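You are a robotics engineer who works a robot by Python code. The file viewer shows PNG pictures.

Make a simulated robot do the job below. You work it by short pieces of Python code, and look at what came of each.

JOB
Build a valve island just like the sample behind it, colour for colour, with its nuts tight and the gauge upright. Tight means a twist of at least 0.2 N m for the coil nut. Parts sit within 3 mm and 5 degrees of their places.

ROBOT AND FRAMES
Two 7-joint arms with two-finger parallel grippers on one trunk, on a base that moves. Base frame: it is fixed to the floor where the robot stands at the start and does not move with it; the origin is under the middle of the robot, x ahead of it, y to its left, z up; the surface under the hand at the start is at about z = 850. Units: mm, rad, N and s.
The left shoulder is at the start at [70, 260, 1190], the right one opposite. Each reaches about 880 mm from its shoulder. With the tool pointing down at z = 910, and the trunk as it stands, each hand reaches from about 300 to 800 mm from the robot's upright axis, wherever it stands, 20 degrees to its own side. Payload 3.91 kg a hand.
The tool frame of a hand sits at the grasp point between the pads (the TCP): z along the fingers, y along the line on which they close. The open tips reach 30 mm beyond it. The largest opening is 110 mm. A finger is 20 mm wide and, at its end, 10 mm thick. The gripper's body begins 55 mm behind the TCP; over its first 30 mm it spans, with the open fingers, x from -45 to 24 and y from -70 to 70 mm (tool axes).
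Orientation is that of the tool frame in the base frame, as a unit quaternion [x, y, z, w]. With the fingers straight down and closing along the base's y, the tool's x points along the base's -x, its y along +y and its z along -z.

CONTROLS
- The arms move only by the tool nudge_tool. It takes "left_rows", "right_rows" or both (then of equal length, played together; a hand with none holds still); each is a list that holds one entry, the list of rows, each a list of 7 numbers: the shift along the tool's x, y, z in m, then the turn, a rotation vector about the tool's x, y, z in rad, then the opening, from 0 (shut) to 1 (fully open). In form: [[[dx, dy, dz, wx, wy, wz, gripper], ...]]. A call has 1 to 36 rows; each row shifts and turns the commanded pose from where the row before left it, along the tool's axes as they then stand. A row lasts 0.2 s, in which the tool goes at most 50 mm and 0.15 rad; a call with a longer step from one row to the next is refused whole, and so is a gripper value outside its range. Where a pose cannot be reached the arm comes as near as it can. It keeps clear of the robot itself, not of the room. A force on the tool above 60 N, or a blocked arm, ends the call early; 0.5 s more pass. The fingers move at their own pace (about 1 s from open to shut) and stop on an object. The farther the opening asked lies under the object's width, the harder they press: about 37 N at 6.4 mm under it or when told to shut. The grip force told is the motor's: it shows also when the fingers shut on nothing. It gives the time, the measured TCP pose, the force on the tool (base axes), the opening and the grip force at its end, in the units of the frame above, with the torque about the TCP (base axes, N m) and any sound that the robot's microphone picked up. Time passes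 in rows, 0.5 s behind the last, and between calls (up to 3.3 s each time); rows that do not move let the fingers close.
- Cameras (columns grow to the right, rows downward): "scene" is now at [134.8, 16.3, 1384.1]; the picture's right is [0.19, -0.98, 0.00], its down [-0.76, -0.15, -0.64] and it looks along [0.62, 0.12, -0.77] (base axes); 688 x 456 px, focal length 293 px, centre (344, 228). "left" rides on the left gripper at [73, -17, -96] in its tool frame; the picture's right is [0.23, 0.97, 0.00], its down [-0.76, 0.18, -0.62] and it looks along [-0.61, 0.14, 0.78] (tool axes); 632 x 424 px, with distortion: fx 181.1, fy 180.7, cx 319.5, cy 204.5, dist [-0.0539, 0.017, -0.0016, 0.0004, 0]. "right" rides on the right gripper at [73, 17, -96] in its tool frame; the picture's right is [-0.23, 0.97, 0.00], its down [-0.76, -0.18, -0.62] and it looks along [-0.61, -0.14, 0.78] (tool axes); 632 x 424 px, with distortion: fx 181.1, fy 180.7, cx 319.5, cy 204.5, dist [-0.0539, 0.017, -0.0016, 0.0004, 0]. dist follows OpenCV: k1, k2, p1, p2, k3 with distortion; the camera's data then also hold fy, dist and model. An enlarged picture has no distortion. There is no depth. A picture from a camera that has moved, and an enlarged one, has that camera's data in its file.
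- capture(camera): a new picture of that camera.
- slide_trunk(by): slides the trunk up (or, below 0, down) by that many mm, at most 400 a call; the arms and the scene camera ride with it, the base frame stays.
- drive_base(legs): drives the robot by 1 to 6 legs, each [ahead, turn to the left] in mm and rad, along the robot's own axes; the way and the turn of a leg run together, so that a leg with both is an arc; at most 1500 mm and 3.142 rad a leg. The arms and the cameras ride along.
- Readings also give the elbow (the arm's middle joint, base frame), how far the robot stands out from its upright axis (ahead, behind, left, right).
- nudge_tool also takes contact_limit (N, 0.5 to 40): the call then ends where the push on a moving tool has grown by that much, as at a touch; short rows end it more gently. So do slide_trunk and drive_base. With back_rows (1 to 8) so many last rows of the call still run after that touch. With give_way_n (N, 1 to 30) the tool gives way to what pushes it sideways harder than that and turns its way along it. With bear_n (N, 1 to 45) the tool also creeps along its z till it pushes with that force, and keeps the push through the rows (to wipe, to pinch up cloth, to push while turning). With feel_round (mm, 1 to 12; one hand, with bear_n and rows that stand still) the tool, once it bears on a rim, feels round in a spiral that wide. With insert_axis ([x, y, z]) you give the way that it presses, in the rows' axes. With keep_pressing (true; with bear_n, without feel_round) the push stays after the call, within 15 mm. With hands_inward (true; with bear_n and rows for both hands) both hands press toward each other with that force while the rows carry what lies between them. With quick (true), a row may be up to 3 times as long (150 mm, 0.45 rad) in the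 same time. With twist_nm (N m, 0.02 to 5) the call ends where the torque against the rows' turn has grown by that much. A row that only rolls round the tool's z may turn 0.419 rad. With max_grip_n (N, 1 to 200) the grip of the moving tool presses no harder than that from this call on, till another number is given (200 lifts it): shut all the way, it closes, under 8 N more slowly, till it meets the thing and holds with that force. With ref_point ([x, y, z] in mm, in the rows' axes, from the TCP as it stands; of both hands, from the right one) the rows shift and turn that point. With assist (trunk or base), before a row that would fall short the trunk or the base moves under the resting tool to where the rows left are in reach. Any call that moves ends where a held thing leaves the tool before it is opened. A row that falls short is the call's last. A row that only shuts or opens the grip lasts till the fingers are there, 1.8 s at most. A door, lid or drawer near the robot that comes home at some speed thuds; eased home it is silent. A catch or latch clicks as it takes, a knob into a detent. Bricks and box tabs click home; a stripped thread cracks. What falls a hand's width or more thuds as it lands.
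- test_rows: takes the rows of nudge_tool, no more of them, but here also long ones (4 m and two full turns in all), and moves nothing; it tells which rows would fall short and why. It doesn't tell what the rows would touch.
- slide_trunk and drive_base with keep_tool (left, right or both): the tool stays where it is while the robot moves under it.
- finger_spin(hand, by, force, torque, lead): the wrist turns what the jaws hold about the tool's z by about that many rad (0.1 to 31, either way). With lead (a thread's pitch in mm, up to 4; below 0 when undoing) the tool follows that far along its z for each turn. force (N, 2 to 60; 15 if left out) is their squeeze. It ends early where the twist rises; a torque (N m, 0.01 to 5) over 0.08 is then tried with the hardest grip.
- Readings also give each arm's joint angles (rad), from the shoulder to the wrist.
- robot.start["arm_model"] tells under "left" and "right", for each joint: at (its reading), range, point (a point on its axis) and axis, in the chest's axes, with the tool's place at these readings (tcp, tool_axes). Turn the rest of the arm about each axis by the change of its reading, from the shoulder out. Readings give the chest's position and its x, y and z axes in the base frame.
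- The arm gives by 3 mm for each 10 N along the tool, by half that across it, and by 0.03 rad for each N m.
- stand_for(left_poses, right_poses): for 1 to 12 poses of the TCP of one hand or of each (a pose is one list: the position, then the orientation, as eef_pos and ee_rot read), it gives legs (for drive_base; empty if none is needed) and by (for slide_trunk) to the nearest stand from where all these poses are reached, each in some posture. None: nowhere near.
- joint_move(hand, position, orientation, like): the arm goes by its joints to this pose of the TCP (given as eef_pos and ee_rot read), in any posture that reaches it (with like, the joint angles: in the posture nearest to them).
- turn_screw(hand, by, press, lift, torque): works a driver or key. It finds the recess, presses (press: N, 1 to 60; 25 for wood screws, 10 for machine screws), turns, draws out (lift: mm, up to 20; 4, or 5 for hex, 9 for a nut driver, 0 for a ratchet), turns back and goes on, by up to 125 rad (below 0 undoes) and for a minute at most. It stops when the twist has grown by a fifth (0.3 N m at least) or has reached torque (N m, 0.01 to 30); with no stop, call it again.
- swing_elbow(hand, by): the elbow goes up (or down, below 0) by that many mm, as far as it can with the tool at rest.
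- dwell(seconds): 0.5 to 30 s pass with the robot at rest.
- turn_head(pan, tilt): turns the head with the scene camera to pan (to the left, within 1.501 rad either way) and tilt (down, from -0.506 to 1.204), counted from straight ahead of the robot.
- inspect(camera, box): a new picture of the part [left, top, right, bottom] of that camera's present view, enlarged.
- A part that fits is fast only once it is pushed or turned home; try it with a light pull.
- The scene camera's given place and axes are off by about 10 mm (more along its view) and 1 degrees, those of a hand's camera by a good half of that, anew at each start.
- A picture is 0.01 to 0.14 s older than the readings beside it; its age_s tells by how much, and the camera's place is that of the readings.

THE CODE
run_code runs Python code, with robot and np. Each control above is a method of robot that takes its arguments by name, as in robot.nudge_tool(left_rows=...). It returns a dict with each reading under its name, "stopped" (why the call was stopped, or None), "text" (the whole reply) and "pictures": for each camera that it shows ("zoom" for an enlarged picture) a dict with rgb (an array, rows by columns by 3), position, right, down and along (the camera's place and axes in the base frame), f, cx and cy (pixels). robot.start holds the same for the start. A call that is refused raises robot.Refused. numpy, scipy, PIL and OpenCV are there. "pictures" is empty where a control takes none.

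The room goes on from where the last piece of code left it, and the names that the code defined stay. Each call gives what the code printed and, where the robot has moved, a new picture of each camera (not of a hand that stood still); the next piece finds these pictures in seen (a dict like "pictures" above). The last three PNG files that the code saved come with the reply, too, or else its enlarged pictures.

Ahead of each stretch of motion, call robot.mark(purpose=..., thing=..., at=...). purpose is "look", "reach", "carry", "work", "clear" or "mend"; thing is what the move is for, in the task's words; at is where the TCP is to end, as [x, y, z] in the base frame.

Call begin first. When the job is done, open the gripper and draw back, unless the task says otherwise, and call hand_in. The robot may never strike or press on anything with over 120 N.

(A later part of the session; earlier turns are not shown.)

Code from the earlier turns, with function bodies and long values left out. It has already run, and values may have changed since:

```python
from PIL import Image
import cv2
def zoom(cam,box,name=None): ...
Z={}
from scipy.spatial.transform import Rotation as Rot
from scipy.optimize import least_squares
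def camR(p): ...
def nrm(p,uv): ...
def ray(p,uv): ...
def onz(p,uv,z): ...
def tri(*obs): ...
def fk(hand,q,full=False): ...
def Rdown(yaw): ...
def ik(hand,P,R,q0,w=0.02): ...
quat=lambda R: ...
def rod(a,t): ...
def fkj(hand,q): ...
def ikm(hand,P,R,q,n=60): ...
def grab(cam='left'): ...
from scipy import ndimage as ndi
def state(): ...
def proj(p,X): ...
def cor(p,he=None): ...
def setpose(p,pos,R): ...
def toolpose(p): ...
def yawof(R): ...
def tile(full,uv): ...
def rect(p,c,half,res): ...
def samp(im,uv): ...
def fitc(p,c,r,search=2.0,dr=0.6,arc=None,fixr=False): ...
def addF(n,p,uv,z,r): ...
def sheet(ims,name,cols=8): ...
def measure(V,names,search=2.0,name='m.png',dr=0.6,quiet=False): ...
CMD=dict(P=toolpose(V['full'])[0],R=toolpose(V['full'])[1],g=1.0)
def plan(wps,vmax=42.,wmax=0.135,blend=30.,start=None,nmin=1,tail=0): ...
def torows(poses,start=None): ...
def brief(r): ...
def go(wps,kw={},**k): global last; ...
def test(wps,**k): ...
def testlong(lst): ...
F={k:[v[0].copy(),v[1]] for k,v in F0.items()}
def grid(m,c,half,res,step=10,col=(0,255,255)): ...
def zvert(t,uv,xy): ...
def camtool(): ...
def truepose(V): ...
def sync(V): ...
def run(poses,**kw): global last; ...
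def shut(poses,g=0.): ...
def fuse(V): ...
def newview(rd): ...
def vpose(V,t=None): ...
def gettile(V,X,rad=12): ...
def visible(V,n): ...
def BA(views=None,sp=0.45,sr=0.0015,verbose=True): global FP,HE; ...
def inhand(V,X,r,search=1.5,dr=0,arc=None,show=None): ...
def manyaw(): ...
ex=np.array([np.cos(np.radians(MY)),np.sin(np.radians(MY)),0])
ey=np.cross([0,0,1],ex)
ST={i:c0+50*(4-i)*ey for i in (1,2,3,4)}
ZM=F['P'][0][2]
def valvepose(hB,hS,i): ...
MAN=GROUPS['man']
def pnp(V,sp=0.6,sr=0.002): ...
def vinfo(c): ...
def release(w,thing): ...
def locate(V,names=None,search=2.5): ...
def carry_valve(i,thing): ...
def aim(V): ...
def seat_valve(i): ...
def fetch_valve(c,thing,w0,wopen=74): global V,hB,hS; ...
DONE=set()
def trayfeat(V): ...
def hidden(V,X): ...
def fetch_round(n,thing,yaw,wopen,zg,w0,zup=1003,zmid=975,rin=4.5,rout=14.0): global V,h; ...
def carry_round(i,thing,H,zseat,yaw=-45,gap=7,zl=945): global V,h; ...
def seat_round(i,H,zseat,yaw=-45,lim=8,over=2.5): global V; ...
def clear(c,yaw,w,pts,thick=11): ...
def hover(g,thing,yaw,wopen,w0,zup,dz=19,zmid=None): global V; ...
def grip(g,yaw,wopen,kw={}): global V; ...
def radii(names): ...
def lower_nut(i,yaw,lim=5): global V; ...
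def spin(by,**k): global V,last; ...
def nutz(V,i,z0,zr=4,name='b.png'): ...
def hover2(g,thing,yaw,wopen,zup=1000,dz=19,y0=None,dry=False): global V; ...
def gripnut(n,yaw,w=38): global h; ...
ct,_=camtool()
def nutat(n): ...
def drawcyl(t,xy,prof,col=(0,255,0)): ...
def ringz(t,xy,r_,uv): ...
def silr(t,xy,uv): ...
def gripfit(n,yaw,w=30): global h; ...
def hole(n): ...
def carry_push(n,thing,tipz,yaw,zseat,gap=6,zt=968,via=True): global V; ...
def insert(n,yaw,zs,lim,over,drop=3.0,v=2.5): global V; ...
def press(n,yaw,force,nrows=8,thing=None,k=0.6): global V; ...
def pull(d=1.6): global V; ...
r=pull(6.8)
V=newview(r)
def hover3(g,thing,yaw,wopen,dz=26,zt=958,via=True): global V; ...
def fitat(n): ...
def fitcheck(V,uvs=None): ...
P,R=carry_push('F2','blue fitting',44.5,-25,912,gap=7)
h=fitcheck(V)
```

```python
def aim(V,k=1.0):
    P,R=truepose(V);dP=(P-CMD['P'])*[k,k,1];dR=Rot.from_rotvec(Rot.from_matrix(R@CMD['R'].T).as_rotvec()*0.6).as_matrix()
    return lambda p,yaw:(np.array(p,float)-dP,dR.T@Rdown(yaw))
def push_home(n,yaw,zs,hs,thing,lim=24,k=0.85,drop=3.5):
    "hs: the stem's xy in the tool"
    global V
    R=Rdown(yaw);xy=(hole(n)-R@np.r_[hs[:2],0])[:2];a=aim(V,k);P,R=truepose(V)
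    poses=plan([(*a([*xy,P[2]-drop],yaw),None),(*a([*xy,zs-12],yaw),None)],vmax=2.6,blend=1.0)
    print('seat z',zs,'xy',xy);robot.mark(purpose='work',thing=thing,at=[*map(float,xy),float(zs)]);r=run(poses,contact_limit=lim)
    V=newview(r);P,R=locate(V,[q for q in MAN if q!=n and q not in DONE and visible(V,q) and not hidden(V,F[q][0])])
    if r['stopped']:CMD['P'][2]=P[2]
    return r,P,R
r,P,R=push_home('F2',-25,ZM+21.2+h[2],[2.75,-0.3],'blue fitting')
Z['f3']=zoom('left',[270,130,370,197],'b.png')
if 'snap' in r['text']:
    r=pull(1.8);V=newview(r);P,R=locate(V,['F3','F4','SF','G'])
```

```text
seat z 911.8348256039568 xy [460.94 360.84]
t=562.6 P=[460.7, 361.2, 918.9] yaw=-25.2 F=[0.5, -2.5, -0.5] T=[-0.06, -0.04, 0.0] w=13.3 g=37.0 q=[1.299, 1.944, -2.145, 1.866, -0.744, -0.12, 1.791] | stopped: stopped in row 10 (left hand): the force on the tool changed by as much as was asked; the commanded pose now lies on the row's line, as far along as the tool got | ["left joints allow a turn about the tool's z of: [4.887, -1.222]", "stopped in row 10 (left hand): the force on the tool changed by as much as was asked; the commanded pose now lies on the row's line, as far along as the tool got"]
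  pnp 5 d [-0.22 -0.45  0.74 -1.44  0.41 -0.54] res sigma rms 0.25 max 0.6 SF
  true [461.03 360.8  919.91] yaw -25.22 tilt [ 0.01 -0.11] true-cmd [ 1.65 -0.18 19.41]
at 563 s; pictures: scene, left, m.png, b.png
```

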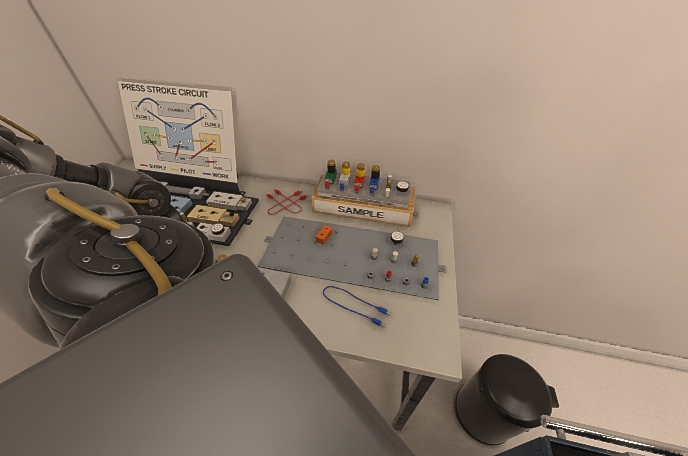

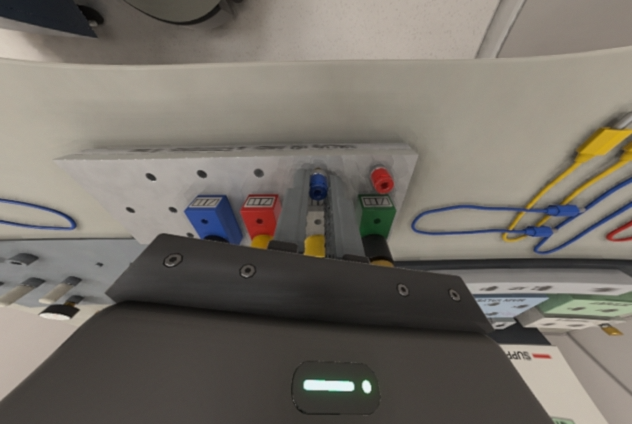

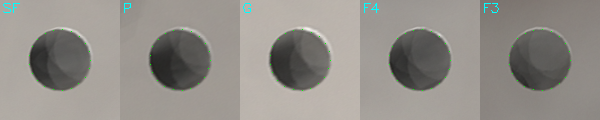

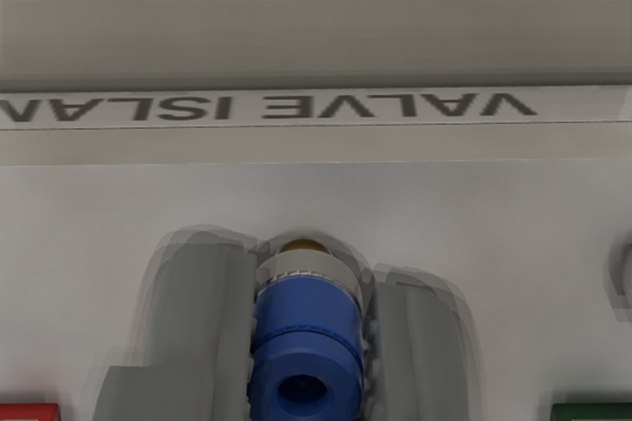

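```python
hh=fitcheck(V)
t=vpose(V,Z['f3']);m=drawcyl(t,hole('F2'),[(ZM+0.2,4.3)],(0,0,255))
crop=lambda m:cv2.resize(m[215:305,240:375],None,fx=5,fy=5,interpolation=cv2.INTER_CUBIC)
mm=t['rgb'].copy()
for a in np.arange(0,6.28,0.15):
    u=proj(t,hole('F2')+4.3*np.array([np.cos(a),np.sin(a),0]))[0];mm[int(u[1]),int(u[0])]=(0,0,255)
Image.fromarray(np.vstack([crop(np.clip(t['rgb']*1.5,0,255).astype(np.uint8)),crop(mm)])).save('a.png')
```

```text
held: world [458.95 361.71 906.75] r 2.94 rms 0.03 sh 0.94 tool [ 2.28 -0.03 13.16]
at 563 s; pictures: b.png, a.png
```

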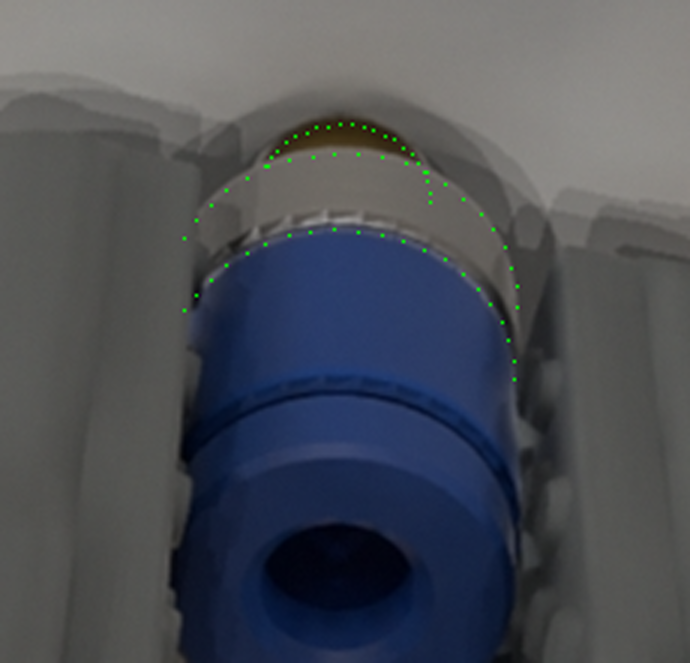

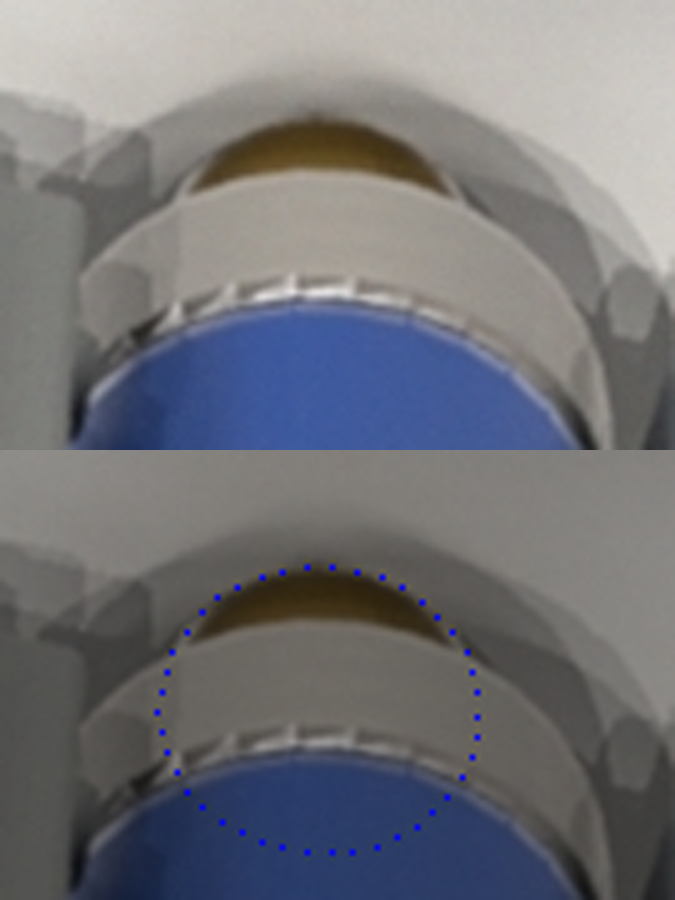

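```python
def feel(n,force=20,w=1.5,nrows=6):
    global V
    z0=CMD['P'].copy()
    r=run([(CMD['P'].copy(),CMD['R'],0.)]*nrows,bear_n=force,feel_round=w)
    V=newview(r);P,R=locate(V,[q for q in MAN if q!=n and q not in DONE and visible(V,q) and not hidden(V,F[q][0])])
    return r,P,R
r,P,R=feel('F2')
hh=fitcheck(V)
```

```text
t=566.5 P=[460.7, 361.1, 912.1] yaw=-25.1 F=[-0.9, -1.9, 3.1] T=[-0.09, 0.03, -0.01] w=13.2 g=36.8 q=[1.3, 1.922, -2.182, 1.848, -0.705, -0.119, 1.792] | stopped: stopped in row 6 (left hand): it sank and bears again, or is held from two sides; the commanded pose is now the measured one | ["left joints allow a turn about the tool's z of: [4.887, -1.222]", 'the left tool went since the first touch: [0.2, 0.1, -5.9]', 'heard: snap', 'stopped in row 6 (left hand): it sank and bears again, or is held from two sides; the commanded pose is now the measured one']
  pnp 4 d [-0.12 -0.1   0.    0.54  0.59 -0.94] res sigma rms 0.23 max 0.4 P
  true [460.81 360.8  912.12] yaw -25.14 tilt [0.04 0.03] true-cmd [ 1.43 -0.18 -7.79]
  held: world [458.74 361.74 898.96] r 2.93 rms 0.03 sh 0.93 tool [ 2.29 -0.04 13.16]
at 567 s; pictures: scene, left, m.png, b.png
```

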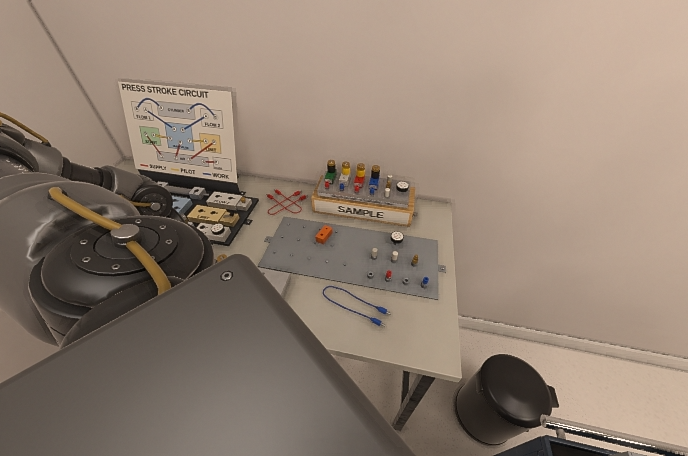

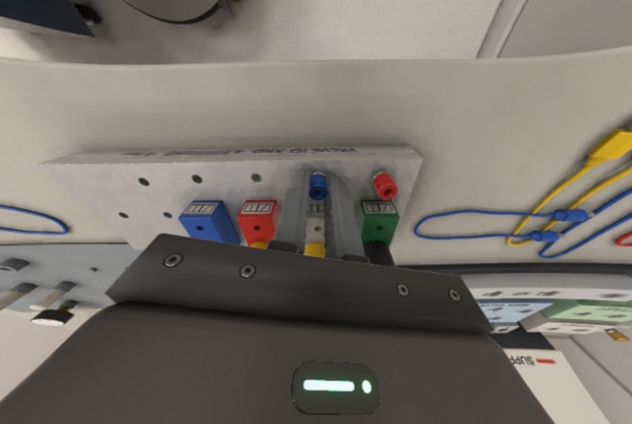

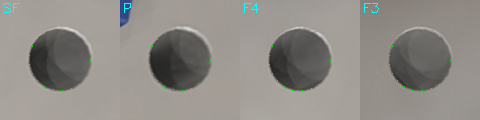

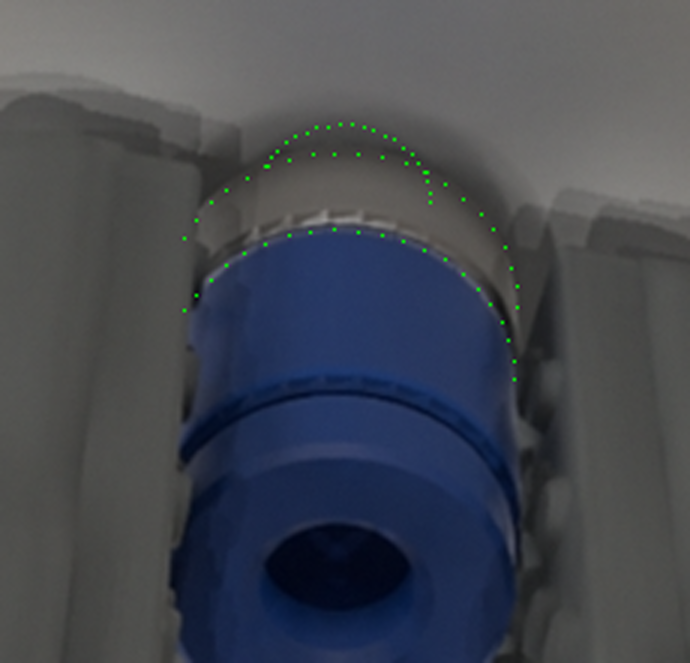

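```python
CMD.update(P=P.copy(),R=R.copy());z0=P[2]
r=pull(2.4);V=newview(r);P,R=locate(V,['F3','F4','SF','G']);print('rose',P[2]-z0)
```

```text
t=567.4 P=[460.7, 361.1, 912.2] yaw=-25.2 F=[-2.0, -1.9, -2.8] T=[-0.1, 0.05, 0.02] w=13.2 g=37.2 q=[1.299, 1.922, -2.183, 1.847, -0.703, -0.119, 1.792] | stopped: None | ["left joints allow a turn about the tool's z of: [4.887, -1.222]"]
  mean force [-1.74, -2.87, -2.39]
  pnp 4 d [-0.14 -0.01 -0.05 -0.16  0.12 -0.38] res sigma rms 0.10 max 0.2 SF
  true [460.88 360.85 912.15] yaw -25.18 tilt [ 0. -0.] true-cmd [ 0.06  0.05 -2.37]
rose 0.033528395352277585
at 567 s; pictures: scene, m.png
```

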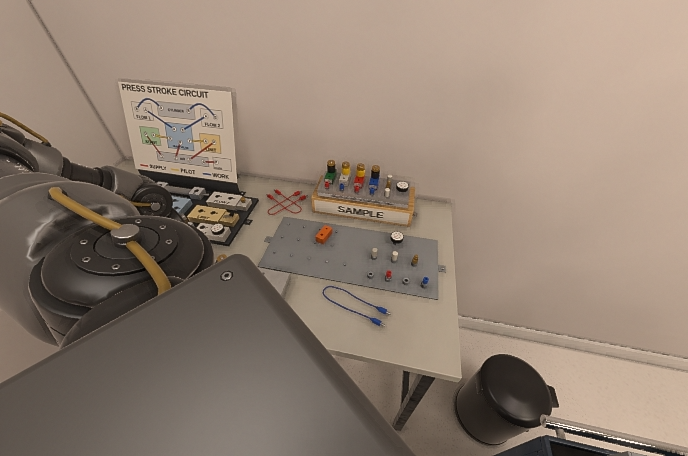

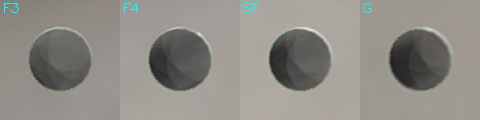

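```python
CMD['P'][2]=P[2]+1.2;DONE.add('F2')
def grip(g,yaw,wopen,kw={},k=0.5):
    global V
    a=aim(V,k)
    r=run(shut(plan([(*a(g,yaw),wopen)],vmax=10,nmin=3,tail=1)),**kw);V=newview(r);return r
release(26,'blue fitting')
P,R=hover3(fitat('fr2'),'red fitting',-40,30)
assert np.hypot(*(P-fitat('fr2'))[:2])<4.5
r1,r2,h2=gripfit('fr2',-40)
assert 12<last['left_gripper_width']<15.5 and abs(h[0])<4
P,R=carry_push('F3','red fitting',31+h[2],-25,912,gap=6)
h=fitcheck(V);print(hole('F3'))
```

```text
t=568.4 P=[460.9, 361.4, 911.9] yaw=-25.1 F=[-0.1, 0.0, -0.7] T=[0.02, 0.03, -0.01] w=26.5 g=0.0 q=[1.299, 1.922, -2.183, 1.847, -0.703, -0.117, 1.792] | stopped: None | ["left joints allow a turn about the tool's z of: [4.887, -1.222]"]
t=572.1 P=[511.7, -145.2, 925.8] yaw=-40.0 F=[0.0, 0.2, -0.4] T=[0.05, 0.03, -0.01] w=30.5 g=0.0 q=[1.361, 0.74, -1.787, 1.56, -1.211, -0.15, 2.501] | stopped: None | ["left joints allow a turn about the tool's z of: [5.76, -0.524]"]
  pnp 2 d [-0.03  0.01  0.09 -0.   -0.03 -0.3 ] res sigma rms 0.06 max 0.1 fr2
  true [ 511.63 -144.54  925.64] yaw -40.07 tilt [0.04 0.02] true-cmd [-0.98  1.88 -1.36]
t=574.3 P=[513.7, -146.0, 900.7] yaw=-40.0 F=[-1.5, -1.5, 1.6] T=[-0.07, 0.06, 0.02] w=13.5 g=37.2 q=[1.314, 0.721, -1.794, 1.496, -1.164, -0.161, 2.454] | stopped: None | ["left joints allow a turn about the tool's z of: [5.76, -0.524]"]
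  pnp 1 d [-0.02  0.1  -0.13  0.31  0.09  0.03] res sigma rms 0.03 max 0.0 fb2
  true [ 513.87 -146.5   900.57] yaw -40.06 tilt [-0.   -0.07] true-cmd [ 0.77  0.86 -1.79]
  held: world [ 513.46 -145.95  888.09] r 2.94 rms 0.03 sh 0.99 tool [ 0.67  0.17 12.48]
  held: world [ 513.14 -145.81  888.69] r 6.76 rms 0.03 sh 0.65 tool [ 1.01  0.07 11.88]
t=577.8 P=[451.2, 312.2, 925.7] yaw=-24.8 F=[0.1, 0.3, -0.3] T=[0.01, -0.02, 0.02] w=13.5 g=37.3 q=[1.248, 1.89, -2.072, 2.004, -0.78, -0.222, 1.957] | stopped: None | ["left joints allow a turn about the tool's z of: [4.887, -1.047]"]
  pnp 5 d [ 0.3  -0.16 -0.32  0.82  0.7   0.37] res sigma rms 0.21 max 0.3 F4
  true [451.24 312.59 926.02] yaw -24.79 tilt [0.26 0.33] true-cmd [ 1.84  0.38 -0.94]
  held: world [450.67 313.08 913.54] r 2.94 rms 0.03 sh 1.00 tool [ 0.74  0.12 12.48]
[448.86 312.64 877.7 ]
at 578 s; pictures: scene, left, a.png, m.png, b.png
```

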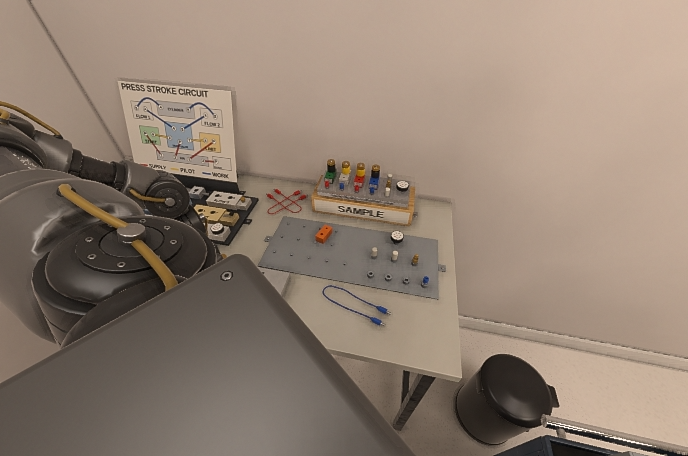

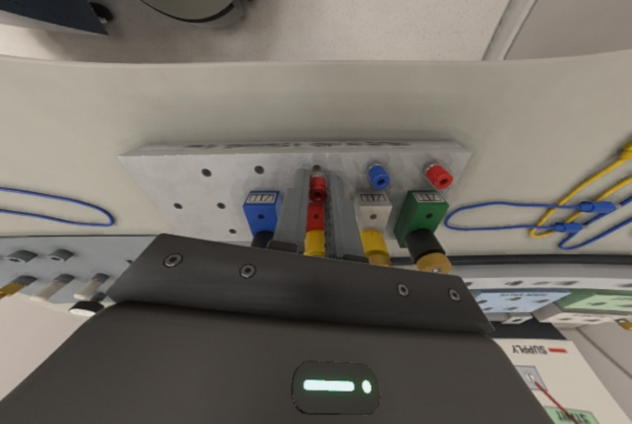

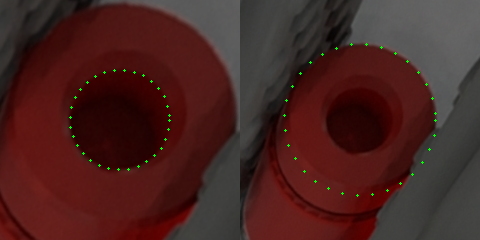

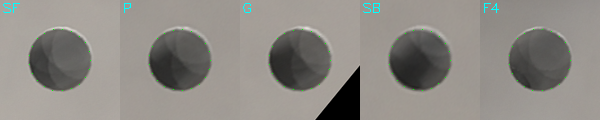

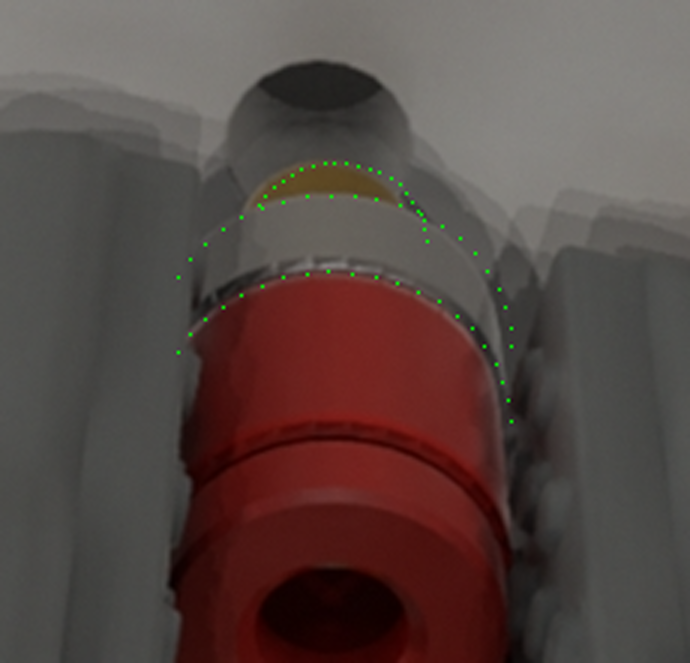

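```python
def stemfit(V,t,h,dz=30.0,r_=4.0,name='a.png'):
    P,R=truepose(V);c=P+R@(h+[0,0,dz]);res=0.04;half=7
    m=rect(t,c,half,res).astype(np.float32);b=cv2.GaussianBlur((m[...,0]-m[...,2])/(m.sum(-1)+30),(0,0),2)
    d=(t['position']-c)[:2];a0=np.arctan2(d[1],d[0]);n=m.shape[0];E=[]
    for a in a0+np.radians(np.linspace(-45,45,31)):
        rr=np.arange(2.6,5.6,0.02);x=rr*np.cos(a);y=rr*np.sin(a)
        pr=ndi.map_coordinates(b,[(n-1)/2-x/res,(n-1)/2-y/res],order=1);g=-np.gradient(pr);i=g.argmax()
        if pr.max()>0.1 and 0<i<len(rr)-1:E.append((x[i],y[i]))
    E=np.array(E);s=least_squares(lambda x:np.hypot(E[:,0]-x[0],E[:,1]-x[1])-r_,[0,0],loss='cauchy',f_scale=0.06)
    s2=least_squares(lambda x:np.hypot(E[:,0]-x[0],E[:,1]-x[1])-x[2],[0,0,r_],loss='cauchy',f_scale=0.06)
    mm=np.clip(m*1.4,0,255).astype(np.uint8)
    for x,y in E:cv2.circle(mm,(int((n-1)/2-y/res),int((n-1)/2-x/res)),1,(0,255,0),-1)
    Image.fromarray(mm).save(name);X=c+[*s.x,0];hs=R.T@(X-P);print('  stem',X,'tool',hs,'n',len(E),'free r %.2f'%s2.x[2]);return hs
t=vpose(V,zoom('left',[270,130,370,197]));hs=stemfit(V,t,h)
```

```text
stem [450.77 312.61 883.54] tool [ 0.5  -0.48 42.47] n 31 free r 3.79
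at 578 s; pictures: a.png
```

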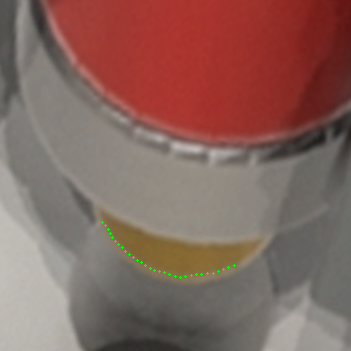

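```python
def finish(n,r,P,zs,refs):
    global V
    if 'snap' not in r['text']:
        print('no snap; above seat by',P[2]-zs);return False
    z0=P[2];f=r['left_ft_force'][2]
    r=pull(max(f,0)/2.7+1.6);V=newview(r);P,R=locate(V,refs);print('rose',P[2]-z0,'above seat',z0-zs)
    CMD['P'][2]=P[2]+1.3;ok=P[2]-z0<0.8 and r['left_mean force'][2]<-1.2
    if ok:DONE.add(n)
    return ok
zs=ZM+21.2+h[2]
r,P,R=push_home('F3',-25,zs,[0.68,-0.47],'red fitting',lim=22)
print(finish('F3',r,P,zs,['F4','SF','G','P']))
Z['f3']=zoom('left',[270,130,370,197],'b.png')
```

```text
seat z 911.1563623317301 xy [449.68 312.78]
t=580.7 P=[449.0, 311.8, 912.1] yaw=-25.2 F=[-0.9, -0.5, 1.6] T=[-0.07, 0.06, -0.02] w=13.5 g=37.1 q=[1.264, 1.864, -2.136, 1.967, -0.726, -0.204, 1.93] | stopped: stopped in row 12 (left hand): the force on the tool changed by as much as was asked; the commanded pose now lies on the row's line, as far along as the tool got | ["left joints allow a turn about the tool's z of: [4.887, -1.047]", 'heard: snap', "stopped in row 12 (left hand): the force on the tool changed by as much as was asked; the commanded pose now lies on the row's line, as far along as the tool got"]
  pnp 4 d [-0.1   0.64  0.42 -0.61 -0.11 -0.65] res sigma rms 0.32 max 0.6 F4
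  true [449.59 312.84 911.84] yaw -25.27 tilt [-0.43 -0.33] true-cmd [ 1.48  0.39 11.75]
t=581.6 P=[449.0, 311.8, 912.1] yaw=-25.2 F=[-0.9, -2.2, -3.1] T=[-0.07, 0.02, 0.04] w=13.5 g=37.1 q=[1.262, 1.866, -2.136, 1.972, -0.726, -0.206, 1.93] | stopped: None | ["left joints allow a turn about the tool's z of: [4.887, -1.047]"]
  mean force [-1.18, -2.39, -2.28]
  pnp 4 d [-0.09  0.59  0.35 -0.32 -0.13 -0.8 ] res sigma rms 0.28 max 0.6 F4
  true [449.57 312.83 911.79] yaw -25.28 tilt [-0.36 -0.34] true-cmd [ 1.46  0.38 -2.25]
rose -0.05497514679461801 above seat 0.6875608961541957
True
at 582 s; pictures: scene, left, m.png, b.png
```

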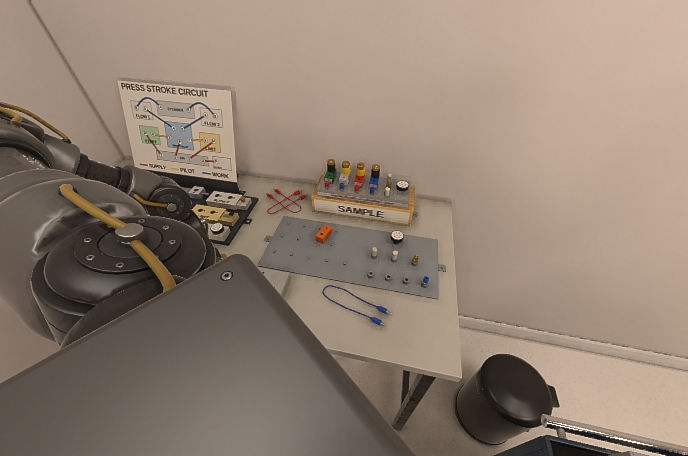

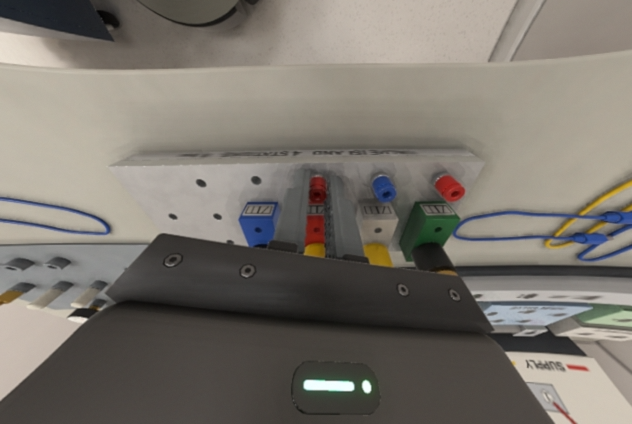

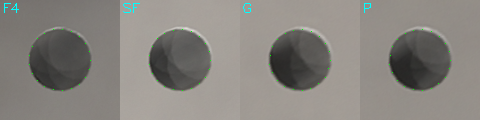

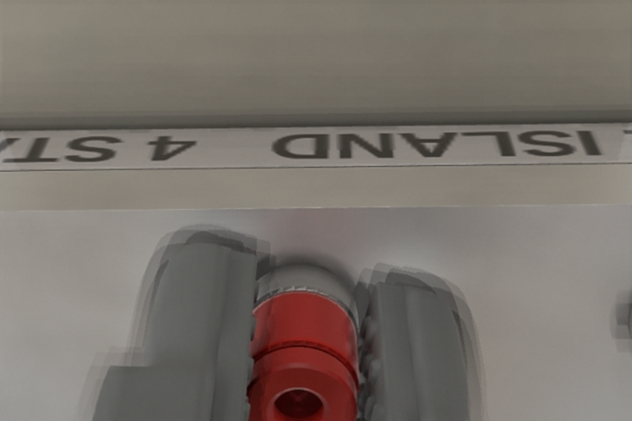

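```python
CMD['P'][:2]+=[0.5,0.5]
release(26,'red fitting')
P,R=hover3(fitat('fb2'),'blue fitting',-45,30)
assert np.hypot(*(P-fitat('fb2'))[:2])<4.5
Vf=V;Z['pl2']=zoom('left',[330,165,440,240],'c.png')
r1,r2,h2=gripfit('fb2',-45)
assert 12<last['left_gripper_width']<15.5 and abs(h[0])<4
P,R=carry_push('F4','blue fitting',31+h[2],-25,912,gap=6,via=False)
h=fitcheck(V);print(hole('F4'))
t=vpose(V,zoom('left',[270,130,370,197]));hs=stemfit(V,t,h)
```

```text
t=582.4 P=[449.9, 313.0, 912.4] yaw=-25.3 F=[0.0, -0.2, 0.6] T=[0.02, -0.03, 0.0] w=26.7 g=0.1 q=[1.26, 1.864, -2.131, 1.974, -0.737, -0.213, 1.936] | stopped: None | ["left joints allow a turn about the tool's z of: [4.887, -1.047]"]
t=586.5 P=[494.5, -245.2, 925.3] yaw=-45.2 F=[-0.1, 0.6, 0.1] T=[0.0, 0.0, -0.01] w=30.7 g=0.0 q=[1.417, 0.468, -1.854, 1.292, -1.199, -0.035, 2.44] | stopped: None | ["left joints allow a turn about the tool's z of: [5.76, -0.698]"]
  pnp 1 d [ 0.1   0.13  0.01  0.18 -0.15  0.14] res sigma rms 0.04 max 0.1 fb2
  true [ 495.1  -244.74  925.13] yaw -45.17 tilt [-0.17  0.22] true-cmd [ 1.41 -0.11 -1.87]
t=588.6 P=[494.6, -245.1, 902.0] yaw=-45.0 F=[-1.9, -1.1, 0.2] T=[-0.03, -0.03, 0.0] w=13.4 g=37.4 q=[1.374, 0.457, -1.859, 1.253, -1.161, -0.056, 2.417] | stopped: None | ["left joints allow a turn about the tool's z of: [5.76, -0.698]"]
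  true [ 494.4  -244.28  902.25] yaw -45.06 tilt [ 0.05 -0.03] true-cmd [ 1.41  0.29 -0.62]
  held: world [ 495.43 -244.81  888.11] r 2.96 rms 0.03 sh 1.00 tool [-1.08  0.35 14.14]
  held: world [ 495.51 -244.81  888.71] r 6.44 rms 0.04 sh 0.74 tool [-1.15  0.41 13.54]
t=592.3 P=[438.8, 264.3, 925.8] yaw=-25.1 F=[0.3, 0.2, 0.9] T=[-0.03, -0.04, -0.01] w=13.3 g=36.5 q=[1.283, 1.817, -2.068, 2.112, -0.843, -0.304, 2.11] | stopped: None | ["left joints allow a turn about the tool's z of: [5.061, -0.873]"]
  pnp 3 d [-0.29 -0.52  0.12 -0.81  0.39 -0.98] res sigma rms 0.10 max 0.2 G
  true [438.77 264.36 925.6 ] yaw -25.16 tilt [-0.16 -0.04] true-cmd [ 0.51  0.65 -3.02]
  held: world [439.79 264.19 911.46] r 2.96 rms 0.03 sh 0.99 tool [-1.03  0.31 14.14]
[439.39 263.57 877.69]
  stem [439.48 263.59 881.46] tool [-1.08 -0.32 44.14] n 31 free r 3.82
at 592 s; pictures: scene, left, m.png, b.png, a.png
```

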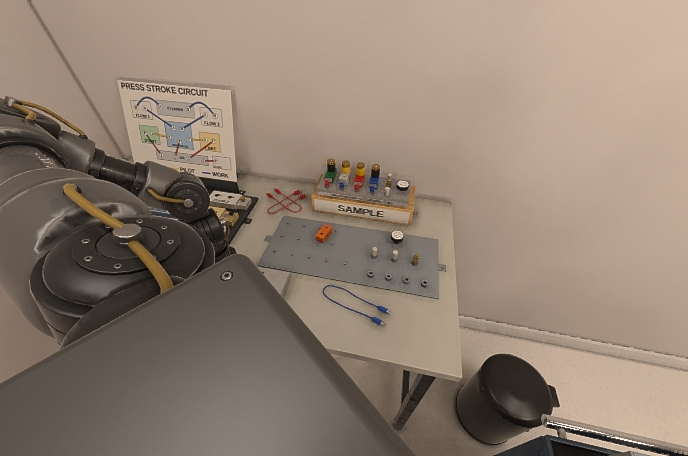

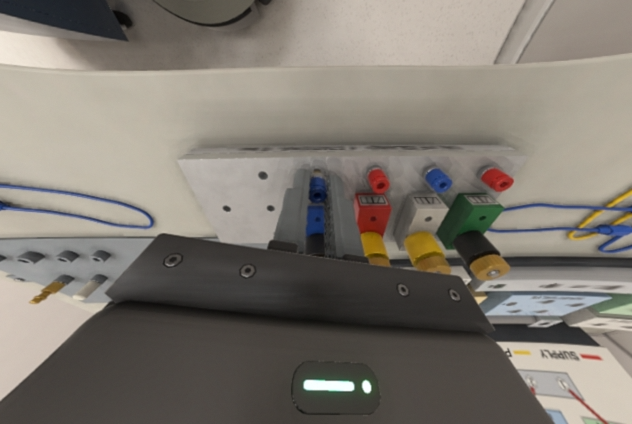

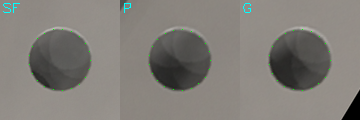

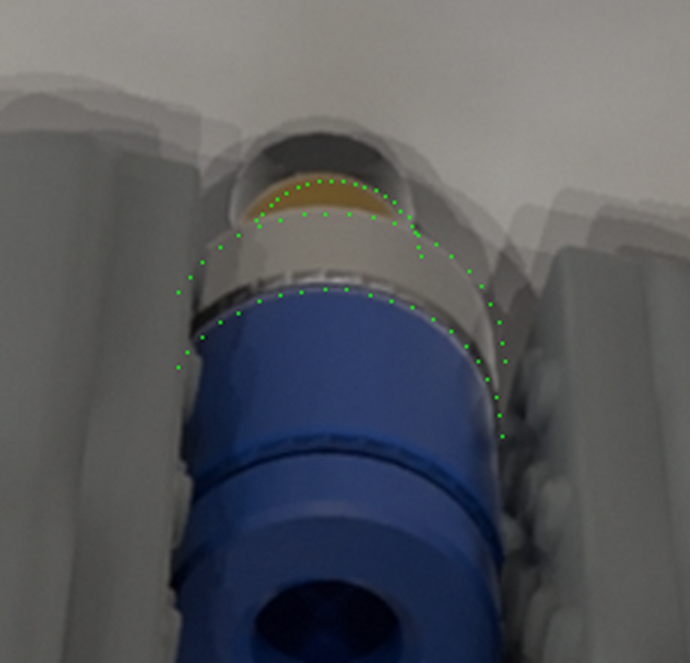

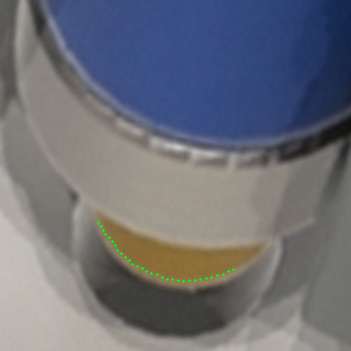

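```python
h=ct+(h-ct)*0.9935;hs=ct+(hs-ct)*0.9945+[0.12,0,0];print(h,hs)
zs=ZM+21.3+h[2]
r,P,R=push_home('F4',-25,zs,hs,'blue fitting',lim=22,k=1.0,drop=2)
print(finish('F4',r,P,zs,['SF','G','P']))
Z['f3']=zoom('left',[270,130,370,197],'b.png')
```

```text
[-0.54  0.2  13.45] [-0.54 -0.4  43.39]
seat z 912.2244796676024 xy [439.07 264.17]
t=595.2 P=[438.1, 264.0, 912.1] yaw=-24.7 F=[-1.3, 1.1, 1.6] T=[0.04, 0.07, -0.02] w=13.3 g=36.6 q=[1.262, 1.782, -2.11, 2.08, -0.773, -0.314, 2.108] | stopped: stopped in row 12 (left hand): the force on the tool changed by as much as was asked; the commanded pose now lies on the row's line, as far along as the tool got | ["left joints allow a turn about the tool's z of: [5.061, -0.873]", 'heard: snap', "stopped in row 12 (left hand): the force on the tool changed by as much as was asked; the commanded pose now lies on the row's line, as far along as the tool got"]
  pnp 3 d [ 0.28 -0.19 -0.14  0.37  0.06 -0.04] res sigma rms 0.24 max 0.4 SF
  true [439.11 263.92 912.16] yaw -24.69 tilt [0.1  0.04] true-cmd [0.55 0.4  8.91]
t=596.0 P=[438.1, 264.1, 912.1] yaw=-24.7 F=[-1.7, 0.0, -3.1] T=[-0.02, 0.06, 0.01] w=13.3 g=37.0 q=[1.26, 1.784, -2.11, 2.084, -0.771, -0.318, 2.108] | stopped: None | ["left joints allow a turn about the tool's z of: [5.061, -0.873]"]
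  mean force [-1.86, -0.86, -2.96]
  pnp 3 d [ 0.27 -0.2  -0.07  0.4  -0.12 -0.06] res sigma rms 0.25 max 0.4 G
  true [439.08 263.98 912.25] yaw -24.69 tilt [0.11 0.01] true-cmd [ 0.52  0.46 -2.1 ]
rose 0.09394061385000896 above seat -0.06940467367496694
True
at 596 s; pictures: scene, left, m.png, b.png
```

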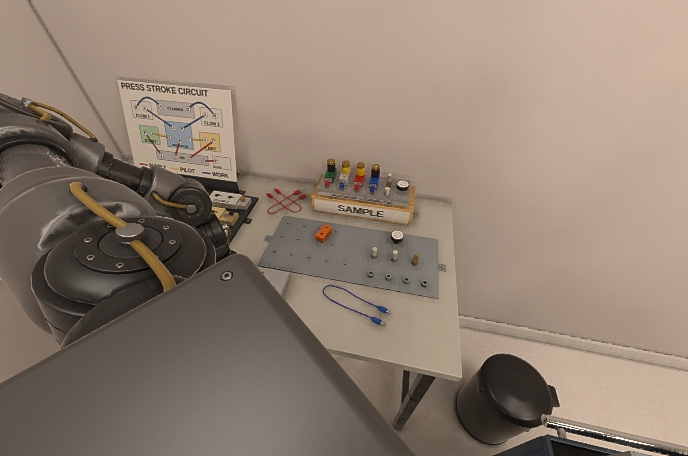

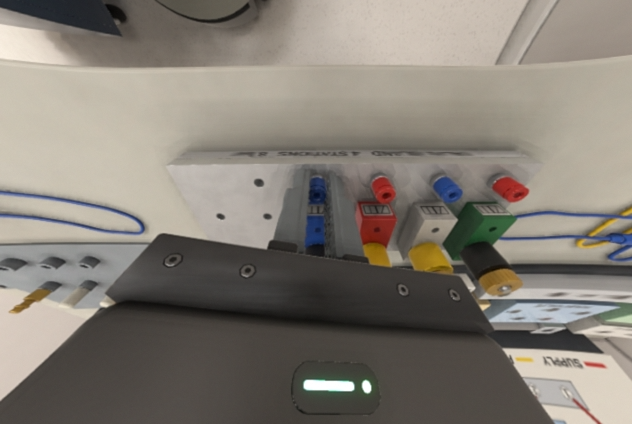

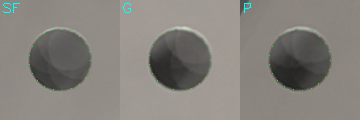

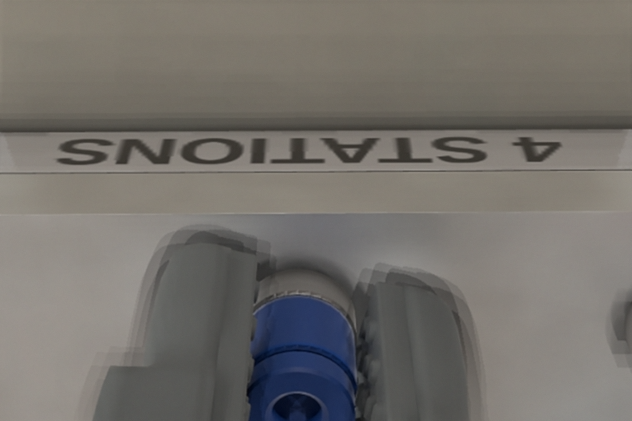

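```python
CMD['P'][2]-=0.8
release(26,'blue fitting')
F['s1']=[np.array([590.0,-110.0,891.5]),7.9];F['s2']=[np.array([578.8,-169.0,891.5]),7.9]
P,R=hover3(np.r_[F['s1'][0][:2],901.5],'silencer',-40,32,dz=32,via=False)
Z['f1']=zoom('left',[270,135,370,202],'b.png')
```

```text
t=596.6 P=[438.8, 263.8, 912.8] yaw=-24.7 F=[-0.8, -0.1, -0.7] T=[0.0, 0.02, -0.01] w=26.3 g=0.1 q=[1.262, 1.785, -2.105, 2.086, -0.777, -0.316, 2.108] | stopped: None | ["left joints allow a turn about the tool's z of: [5.061, -0.873]"]
t=599.7 P=[589.8, -108.9, 935.1] yaw=-40.2 F=[-0.7, 1.0, -0.5] T=[-0.02, 0.0, 0.0] w=32.4 g=0.0 q=[1.393, 0.815, -1.784, 1.347, -1.208, -0.042, 2.227] | stopped: None | ["left joints allow a turn about the tool's z of: [5.411, -0.873]"]
  pnp 2 d [ 0.45 -0.22  0.02 -0.4  -0.89 -0.62] res sigma rms 0.27 max 0.3 oS
  true [ 591.21 -109.22  935.3 ] yaw -40.26 tilt [-0.18 -0.21] true-cmd [1.21 0.78 1.8 ]
at 600 s; pictures: scene, left, m.png, b.png
```

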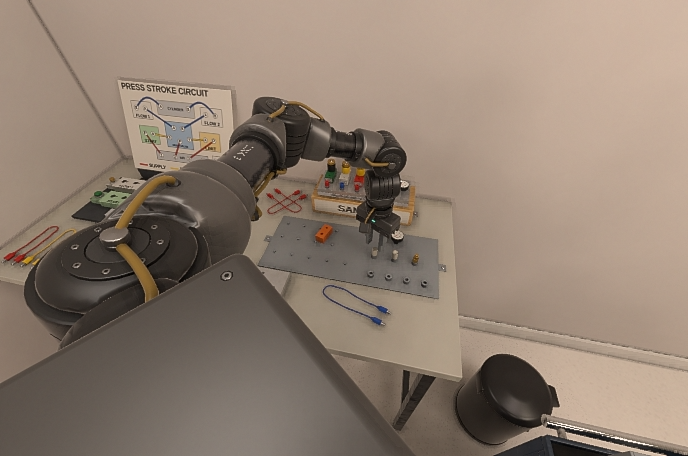

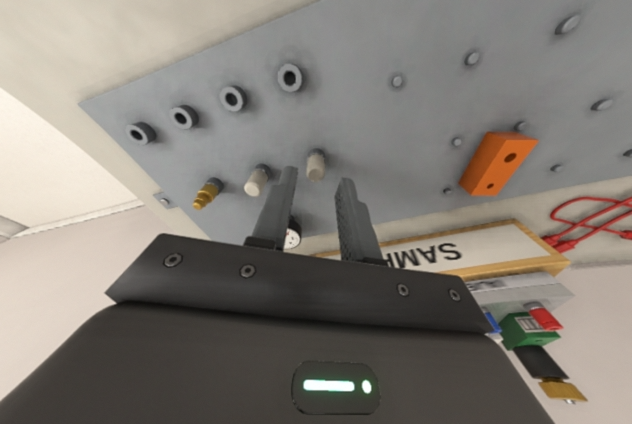

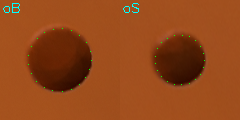

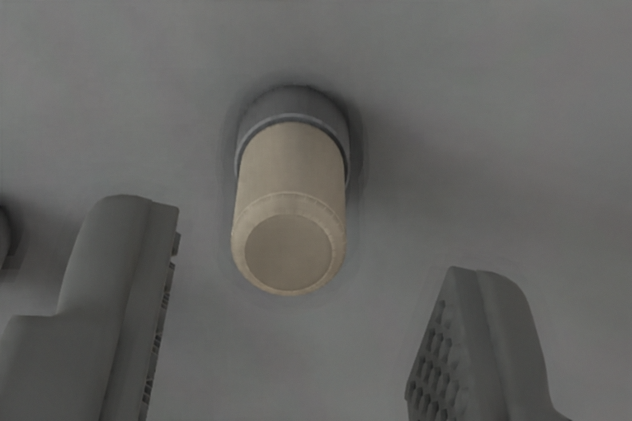

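```python
fc=vpose(V)
for n,uv in [('c1',(289,78)),('c2',(230.5,99)),('c3',(179,118)),('c4',(137,134))]:addF(n,fc,uv,866.8,4.5)
measure(V,['c1','c2','c3','c4'],search=2,dr=0.6)
for n in('c1','c2','c3','c4'):
    o=V['obs'][n]['x'];d=camR(fc)@np.r_[o,1];F[n][0]=fc['position']+d*(866.8-fc['position'][2])/d[2];F[n][1]=V['obs'][n]['r']*((F[n][0]-fc['position'])@fc['along'])
print([F[n] for n in('c1','c2','c3','c4')],[F[n][0] for n in('fr1','fr2','fb1','fb2')])
t=vpose(V,Z['f1'])
def arcfit(t,c,r_,span=55,fixr=True,search=1.0):
    d=(t['position']-np.array(c))[:2];a0=np.degrees(np.arctan2(d[1],d[0]));return fitc(t,c,r_,search,0,arc=(a0-span,a0+span),fixr=fixr)
X=onz(t,(293,121),867.6);d=(X-t['position'])[:2];d/=np.linalg.norm(d);c=X+np.r_[d*8,0]
print('shoulder',arcfit(t,c,8.0,search=0.3),arcfit(t,c,8.0,fixr=False,search=0.3))
cs=arcfit(t,c,8.0,search=0.3)[0]
T=zvert(t,(288,253),cs);print('top',T,fitc(t,T,5.9,0.6,0.5))
print([(round(silr(t,cs,a),2),round(silr(t,cs,b),2)) for a,b in [((231,240),(346.5,240)),((239,172),(344,172)),((234.5,165),(350,165))]])
```

```text
c1 [521.73 -97.38 866.8 ] d [0.47 0.41] r 4.52 rms 0.01 sh 0.97 
c2 [ 512.2  -146.18  866.8 ] d [0.64 0.44] r 4.52 rms 0.01 sh 1.00 
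c3 [ 502.7  -194.96  866.8 ] d [1.15 1.24] r 4.52 rms 0.01 sh 1.00 
c4 [ 493.19 -243.8   866.8 ] d [ 0.65 -1.11] r 4.51 rms 0.02 sh 1.00 
[[array([521.73, -97.38, 866.8 ]), np.float64(4.519451622060459)], [array([ 512.2 , -146.18,  866.8 ]), np.float64(4.522911585916623)], [array([ 502.7 , -194.96,  866.8 ]), np.float64(4.521639643281812)], [array([ 493.19, -243.8 ,  866.8 ]), np.float64(4.512169906299607)]] [array([522.08, -97.32, 888.08]), array([ 512.61, -146.42,  888.09]), array([ 503.15, -195.54,  888.09]), array([ 493.69, -244.63,  888.11])]
shoulder (array([ 590.27, -110.8 ,  867.6 ]), 8.0, np.float64(0.0207695943520052), np.float64(1.0)) (array([ 590.37, -110.86,  867.6 ]), np.float64(8.100769828094213), np.float64(0.01401294487492418), np.float64(1.0))
top [ 590.23 -110.86  892.66] (array([ 590.3 , -110.84,  892.66]), np.float64(5.949531483035474), np.float64(0.017017542666684163), np.float64(0.9861111111111112))
[(np.float64(-7.96), np.float64(7.96)), (np.float64(-8.08), np.float64(7.93)), (np.float64(-8.89), np.float64(8.9))]
at 600 s; pictures: m.png
```

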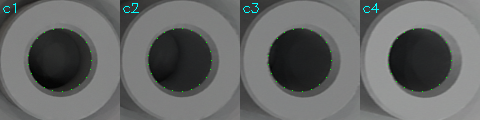

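```python
for n in('c1','c2','c3','c4'):
    o=V['obs'][n]['x'];d=camR(fc)@np.r_[o,1];F[n][0]=fc['position']+d*(865.8-fc['position'][2])/d[2];F[n][1]=4.54
F['s1']=[np.array([590.28,-110.83,892.66]),5.95]
def trayfeat(V):
    return [n for n in F if n[0] in 'oc' and visible(V,n) and not hidden(V,F[n][0])]
def gripsil(n,yaw,w=32):
    global h
    r=grip(np.r_[F[n][0][:2],901.5],yaw,w);DONE.add(n)
    P,R=locate(V,trayfeat(V))
    ims=[];h,_,r1=inhand(V,F[n][0],5.95,show=ims,search=3);sheet(ims,'a.png')
gripsil('s1',-40)
assert 13<last['left_gripper_width']<17 and abs(h[0])<4
P,R=carry_push('SB','silencer',34.5+h[2],-35,912,gap=6,via=False)
ims=[];h=inhand(V,P+R@h,5.95,show=ims,search=.8)[0];print(hole('SB'))
Z['f3']=zoom('left',[270,130,370,197],'b.png')
```

```text
t=601.9 P=[590.6, -111.1, 900.5] yaw=-39.5 F=[-0.4, 0.1, 0.1] T=[-0.01, 0.04, -0.03] w=14.3 g=36.9 q=[1.342, 0.782, -1.824, 1.288, -1.126, -0.049, 2.217] | stopped: None | ["left joints allow a turn about the tool's z of: [5.411, -0.873]"]
  pnp 5 d [ 0.31  0.78  0.04 -0.8   0.37 -1.48] res sigma rms 0.20 max 0.5 c1
  true [ 591.   -110.49  900.4 ] yaw -39.71 tilt [ 0.32 -0.1 ] true-cmd [1.32 0.73 0.7 ]
  held: world [ 590.91 -110.42  892.66] r 5.96 rms 0.03 sh 0.81 tool [ 0.15 -0.02  7.74]
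t=604.8 P=[506.8, 201.5, 926.4] yaw=-34.9 F=[0.4, 0.5, -0.9] T=[-0.02, 0.03, 0.02] w=14.2 g=36.9 q=[1.21, 1.611, -1.861, 1.948, -0.948, -0.208, 2.049] | stopped: None | ["left joints allow a turn about the tool's z of: [5.061, -0.873]"]
  pnp 3 d [ 0.2   0.57 -0.44  1.01 -0.17  0.14] res sigma rms 0.19 max 0.3 SF
  true [507.37 202.25 925.83] yaw -34.92 tilt [-0.08 -0.18] true-cmd [0.38 0.56 0.11]
  held: world [507.18 202.31 918.09] r 5.95 rms 0.03 sh 0.78 tool [ 0.19 -0.03  7.74]
[506.86 201.77 877.74]
at 605 s; pictures: scene, left, a.png, m.png, b.png
```

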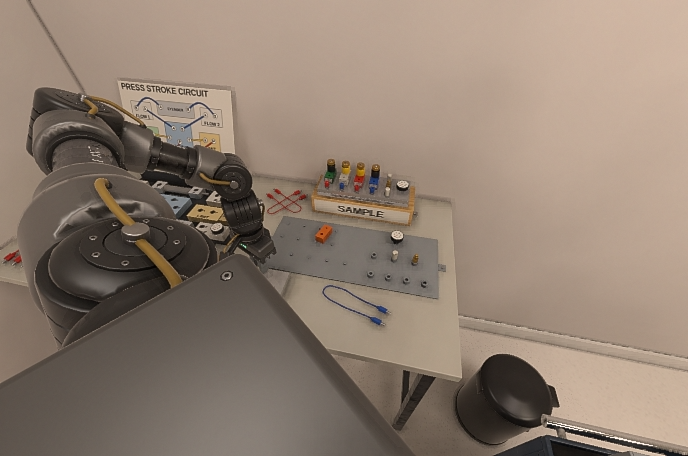

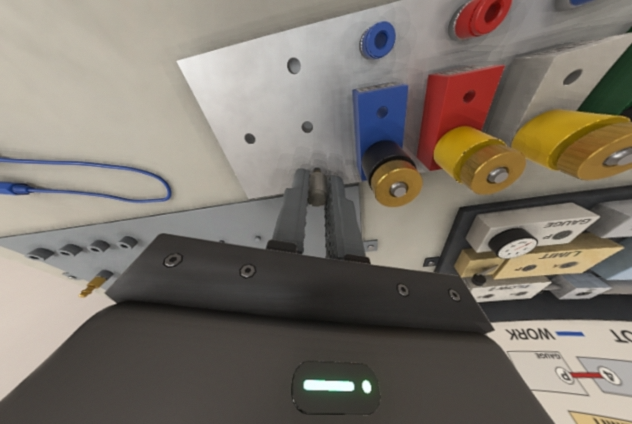

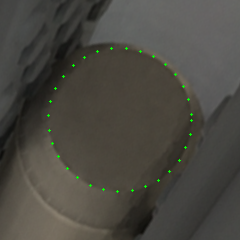

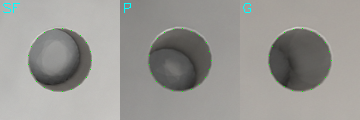

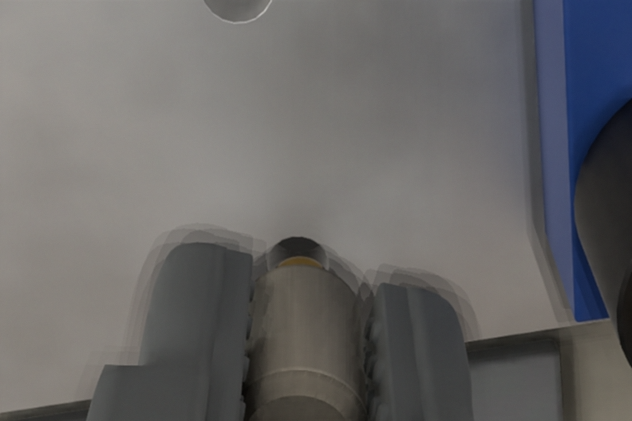

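```python
t=vpose(V,Z['f3']);hs=stemfit(V,t,h,dz=25.06+9.5)
F['L4']=[np.r_[hole('F4')[:2],898.8],2.96];F['L3']=[np.r_[hole('F3')[:2],898.8],2.96]
F['V4']=[np.r_[(ST[4]-30*ex)[:2],901.3],3.2];F['V3']=[np.r_[(ST[3]-30*ex)[:2],901.3],3.2]
F['N4']=[np.r_[ST[4][:2],938.6],12.48];F['T4']=[ST[4].copy(),2.95]
measure(V,['L4','L3','V4','V3','N4','T4'],search=1.2,dr=0.3)
```

```text
stem [507.06 202.12 883.53] tool [ 0.2  -0.15 42.3 ] n 30 free r 4.10
L4 [439.37 263.22 898.8 ] d [-0.02 -0.35] r 2.92 rms 0.05 sh 0.74 
L3 [449.02 313.22 898.8 ] d [0.16 0.57] r 2.98 rms 0.02 sh 0.90 
V4 [472.36 257.86 901.3 ] d [-0.82  0.85] r 3.14 rms 0.02 sh 0.72 
V3 [481.86 306.42 901.3 ] d [-0.68  0.3 ] r 3.41 rms 0.05 sh 0.68 
N4 [502.   251.44 938.6 ] d [-0.65  0.05] r 12.45 rms 0.03 sh 0.94 
T4 [502.38 251.55 940.98] d [-0.26  0.15] r 3.00 rms 0.02 sh 1.00
at 605 s; pictures: a.png, m.png
```

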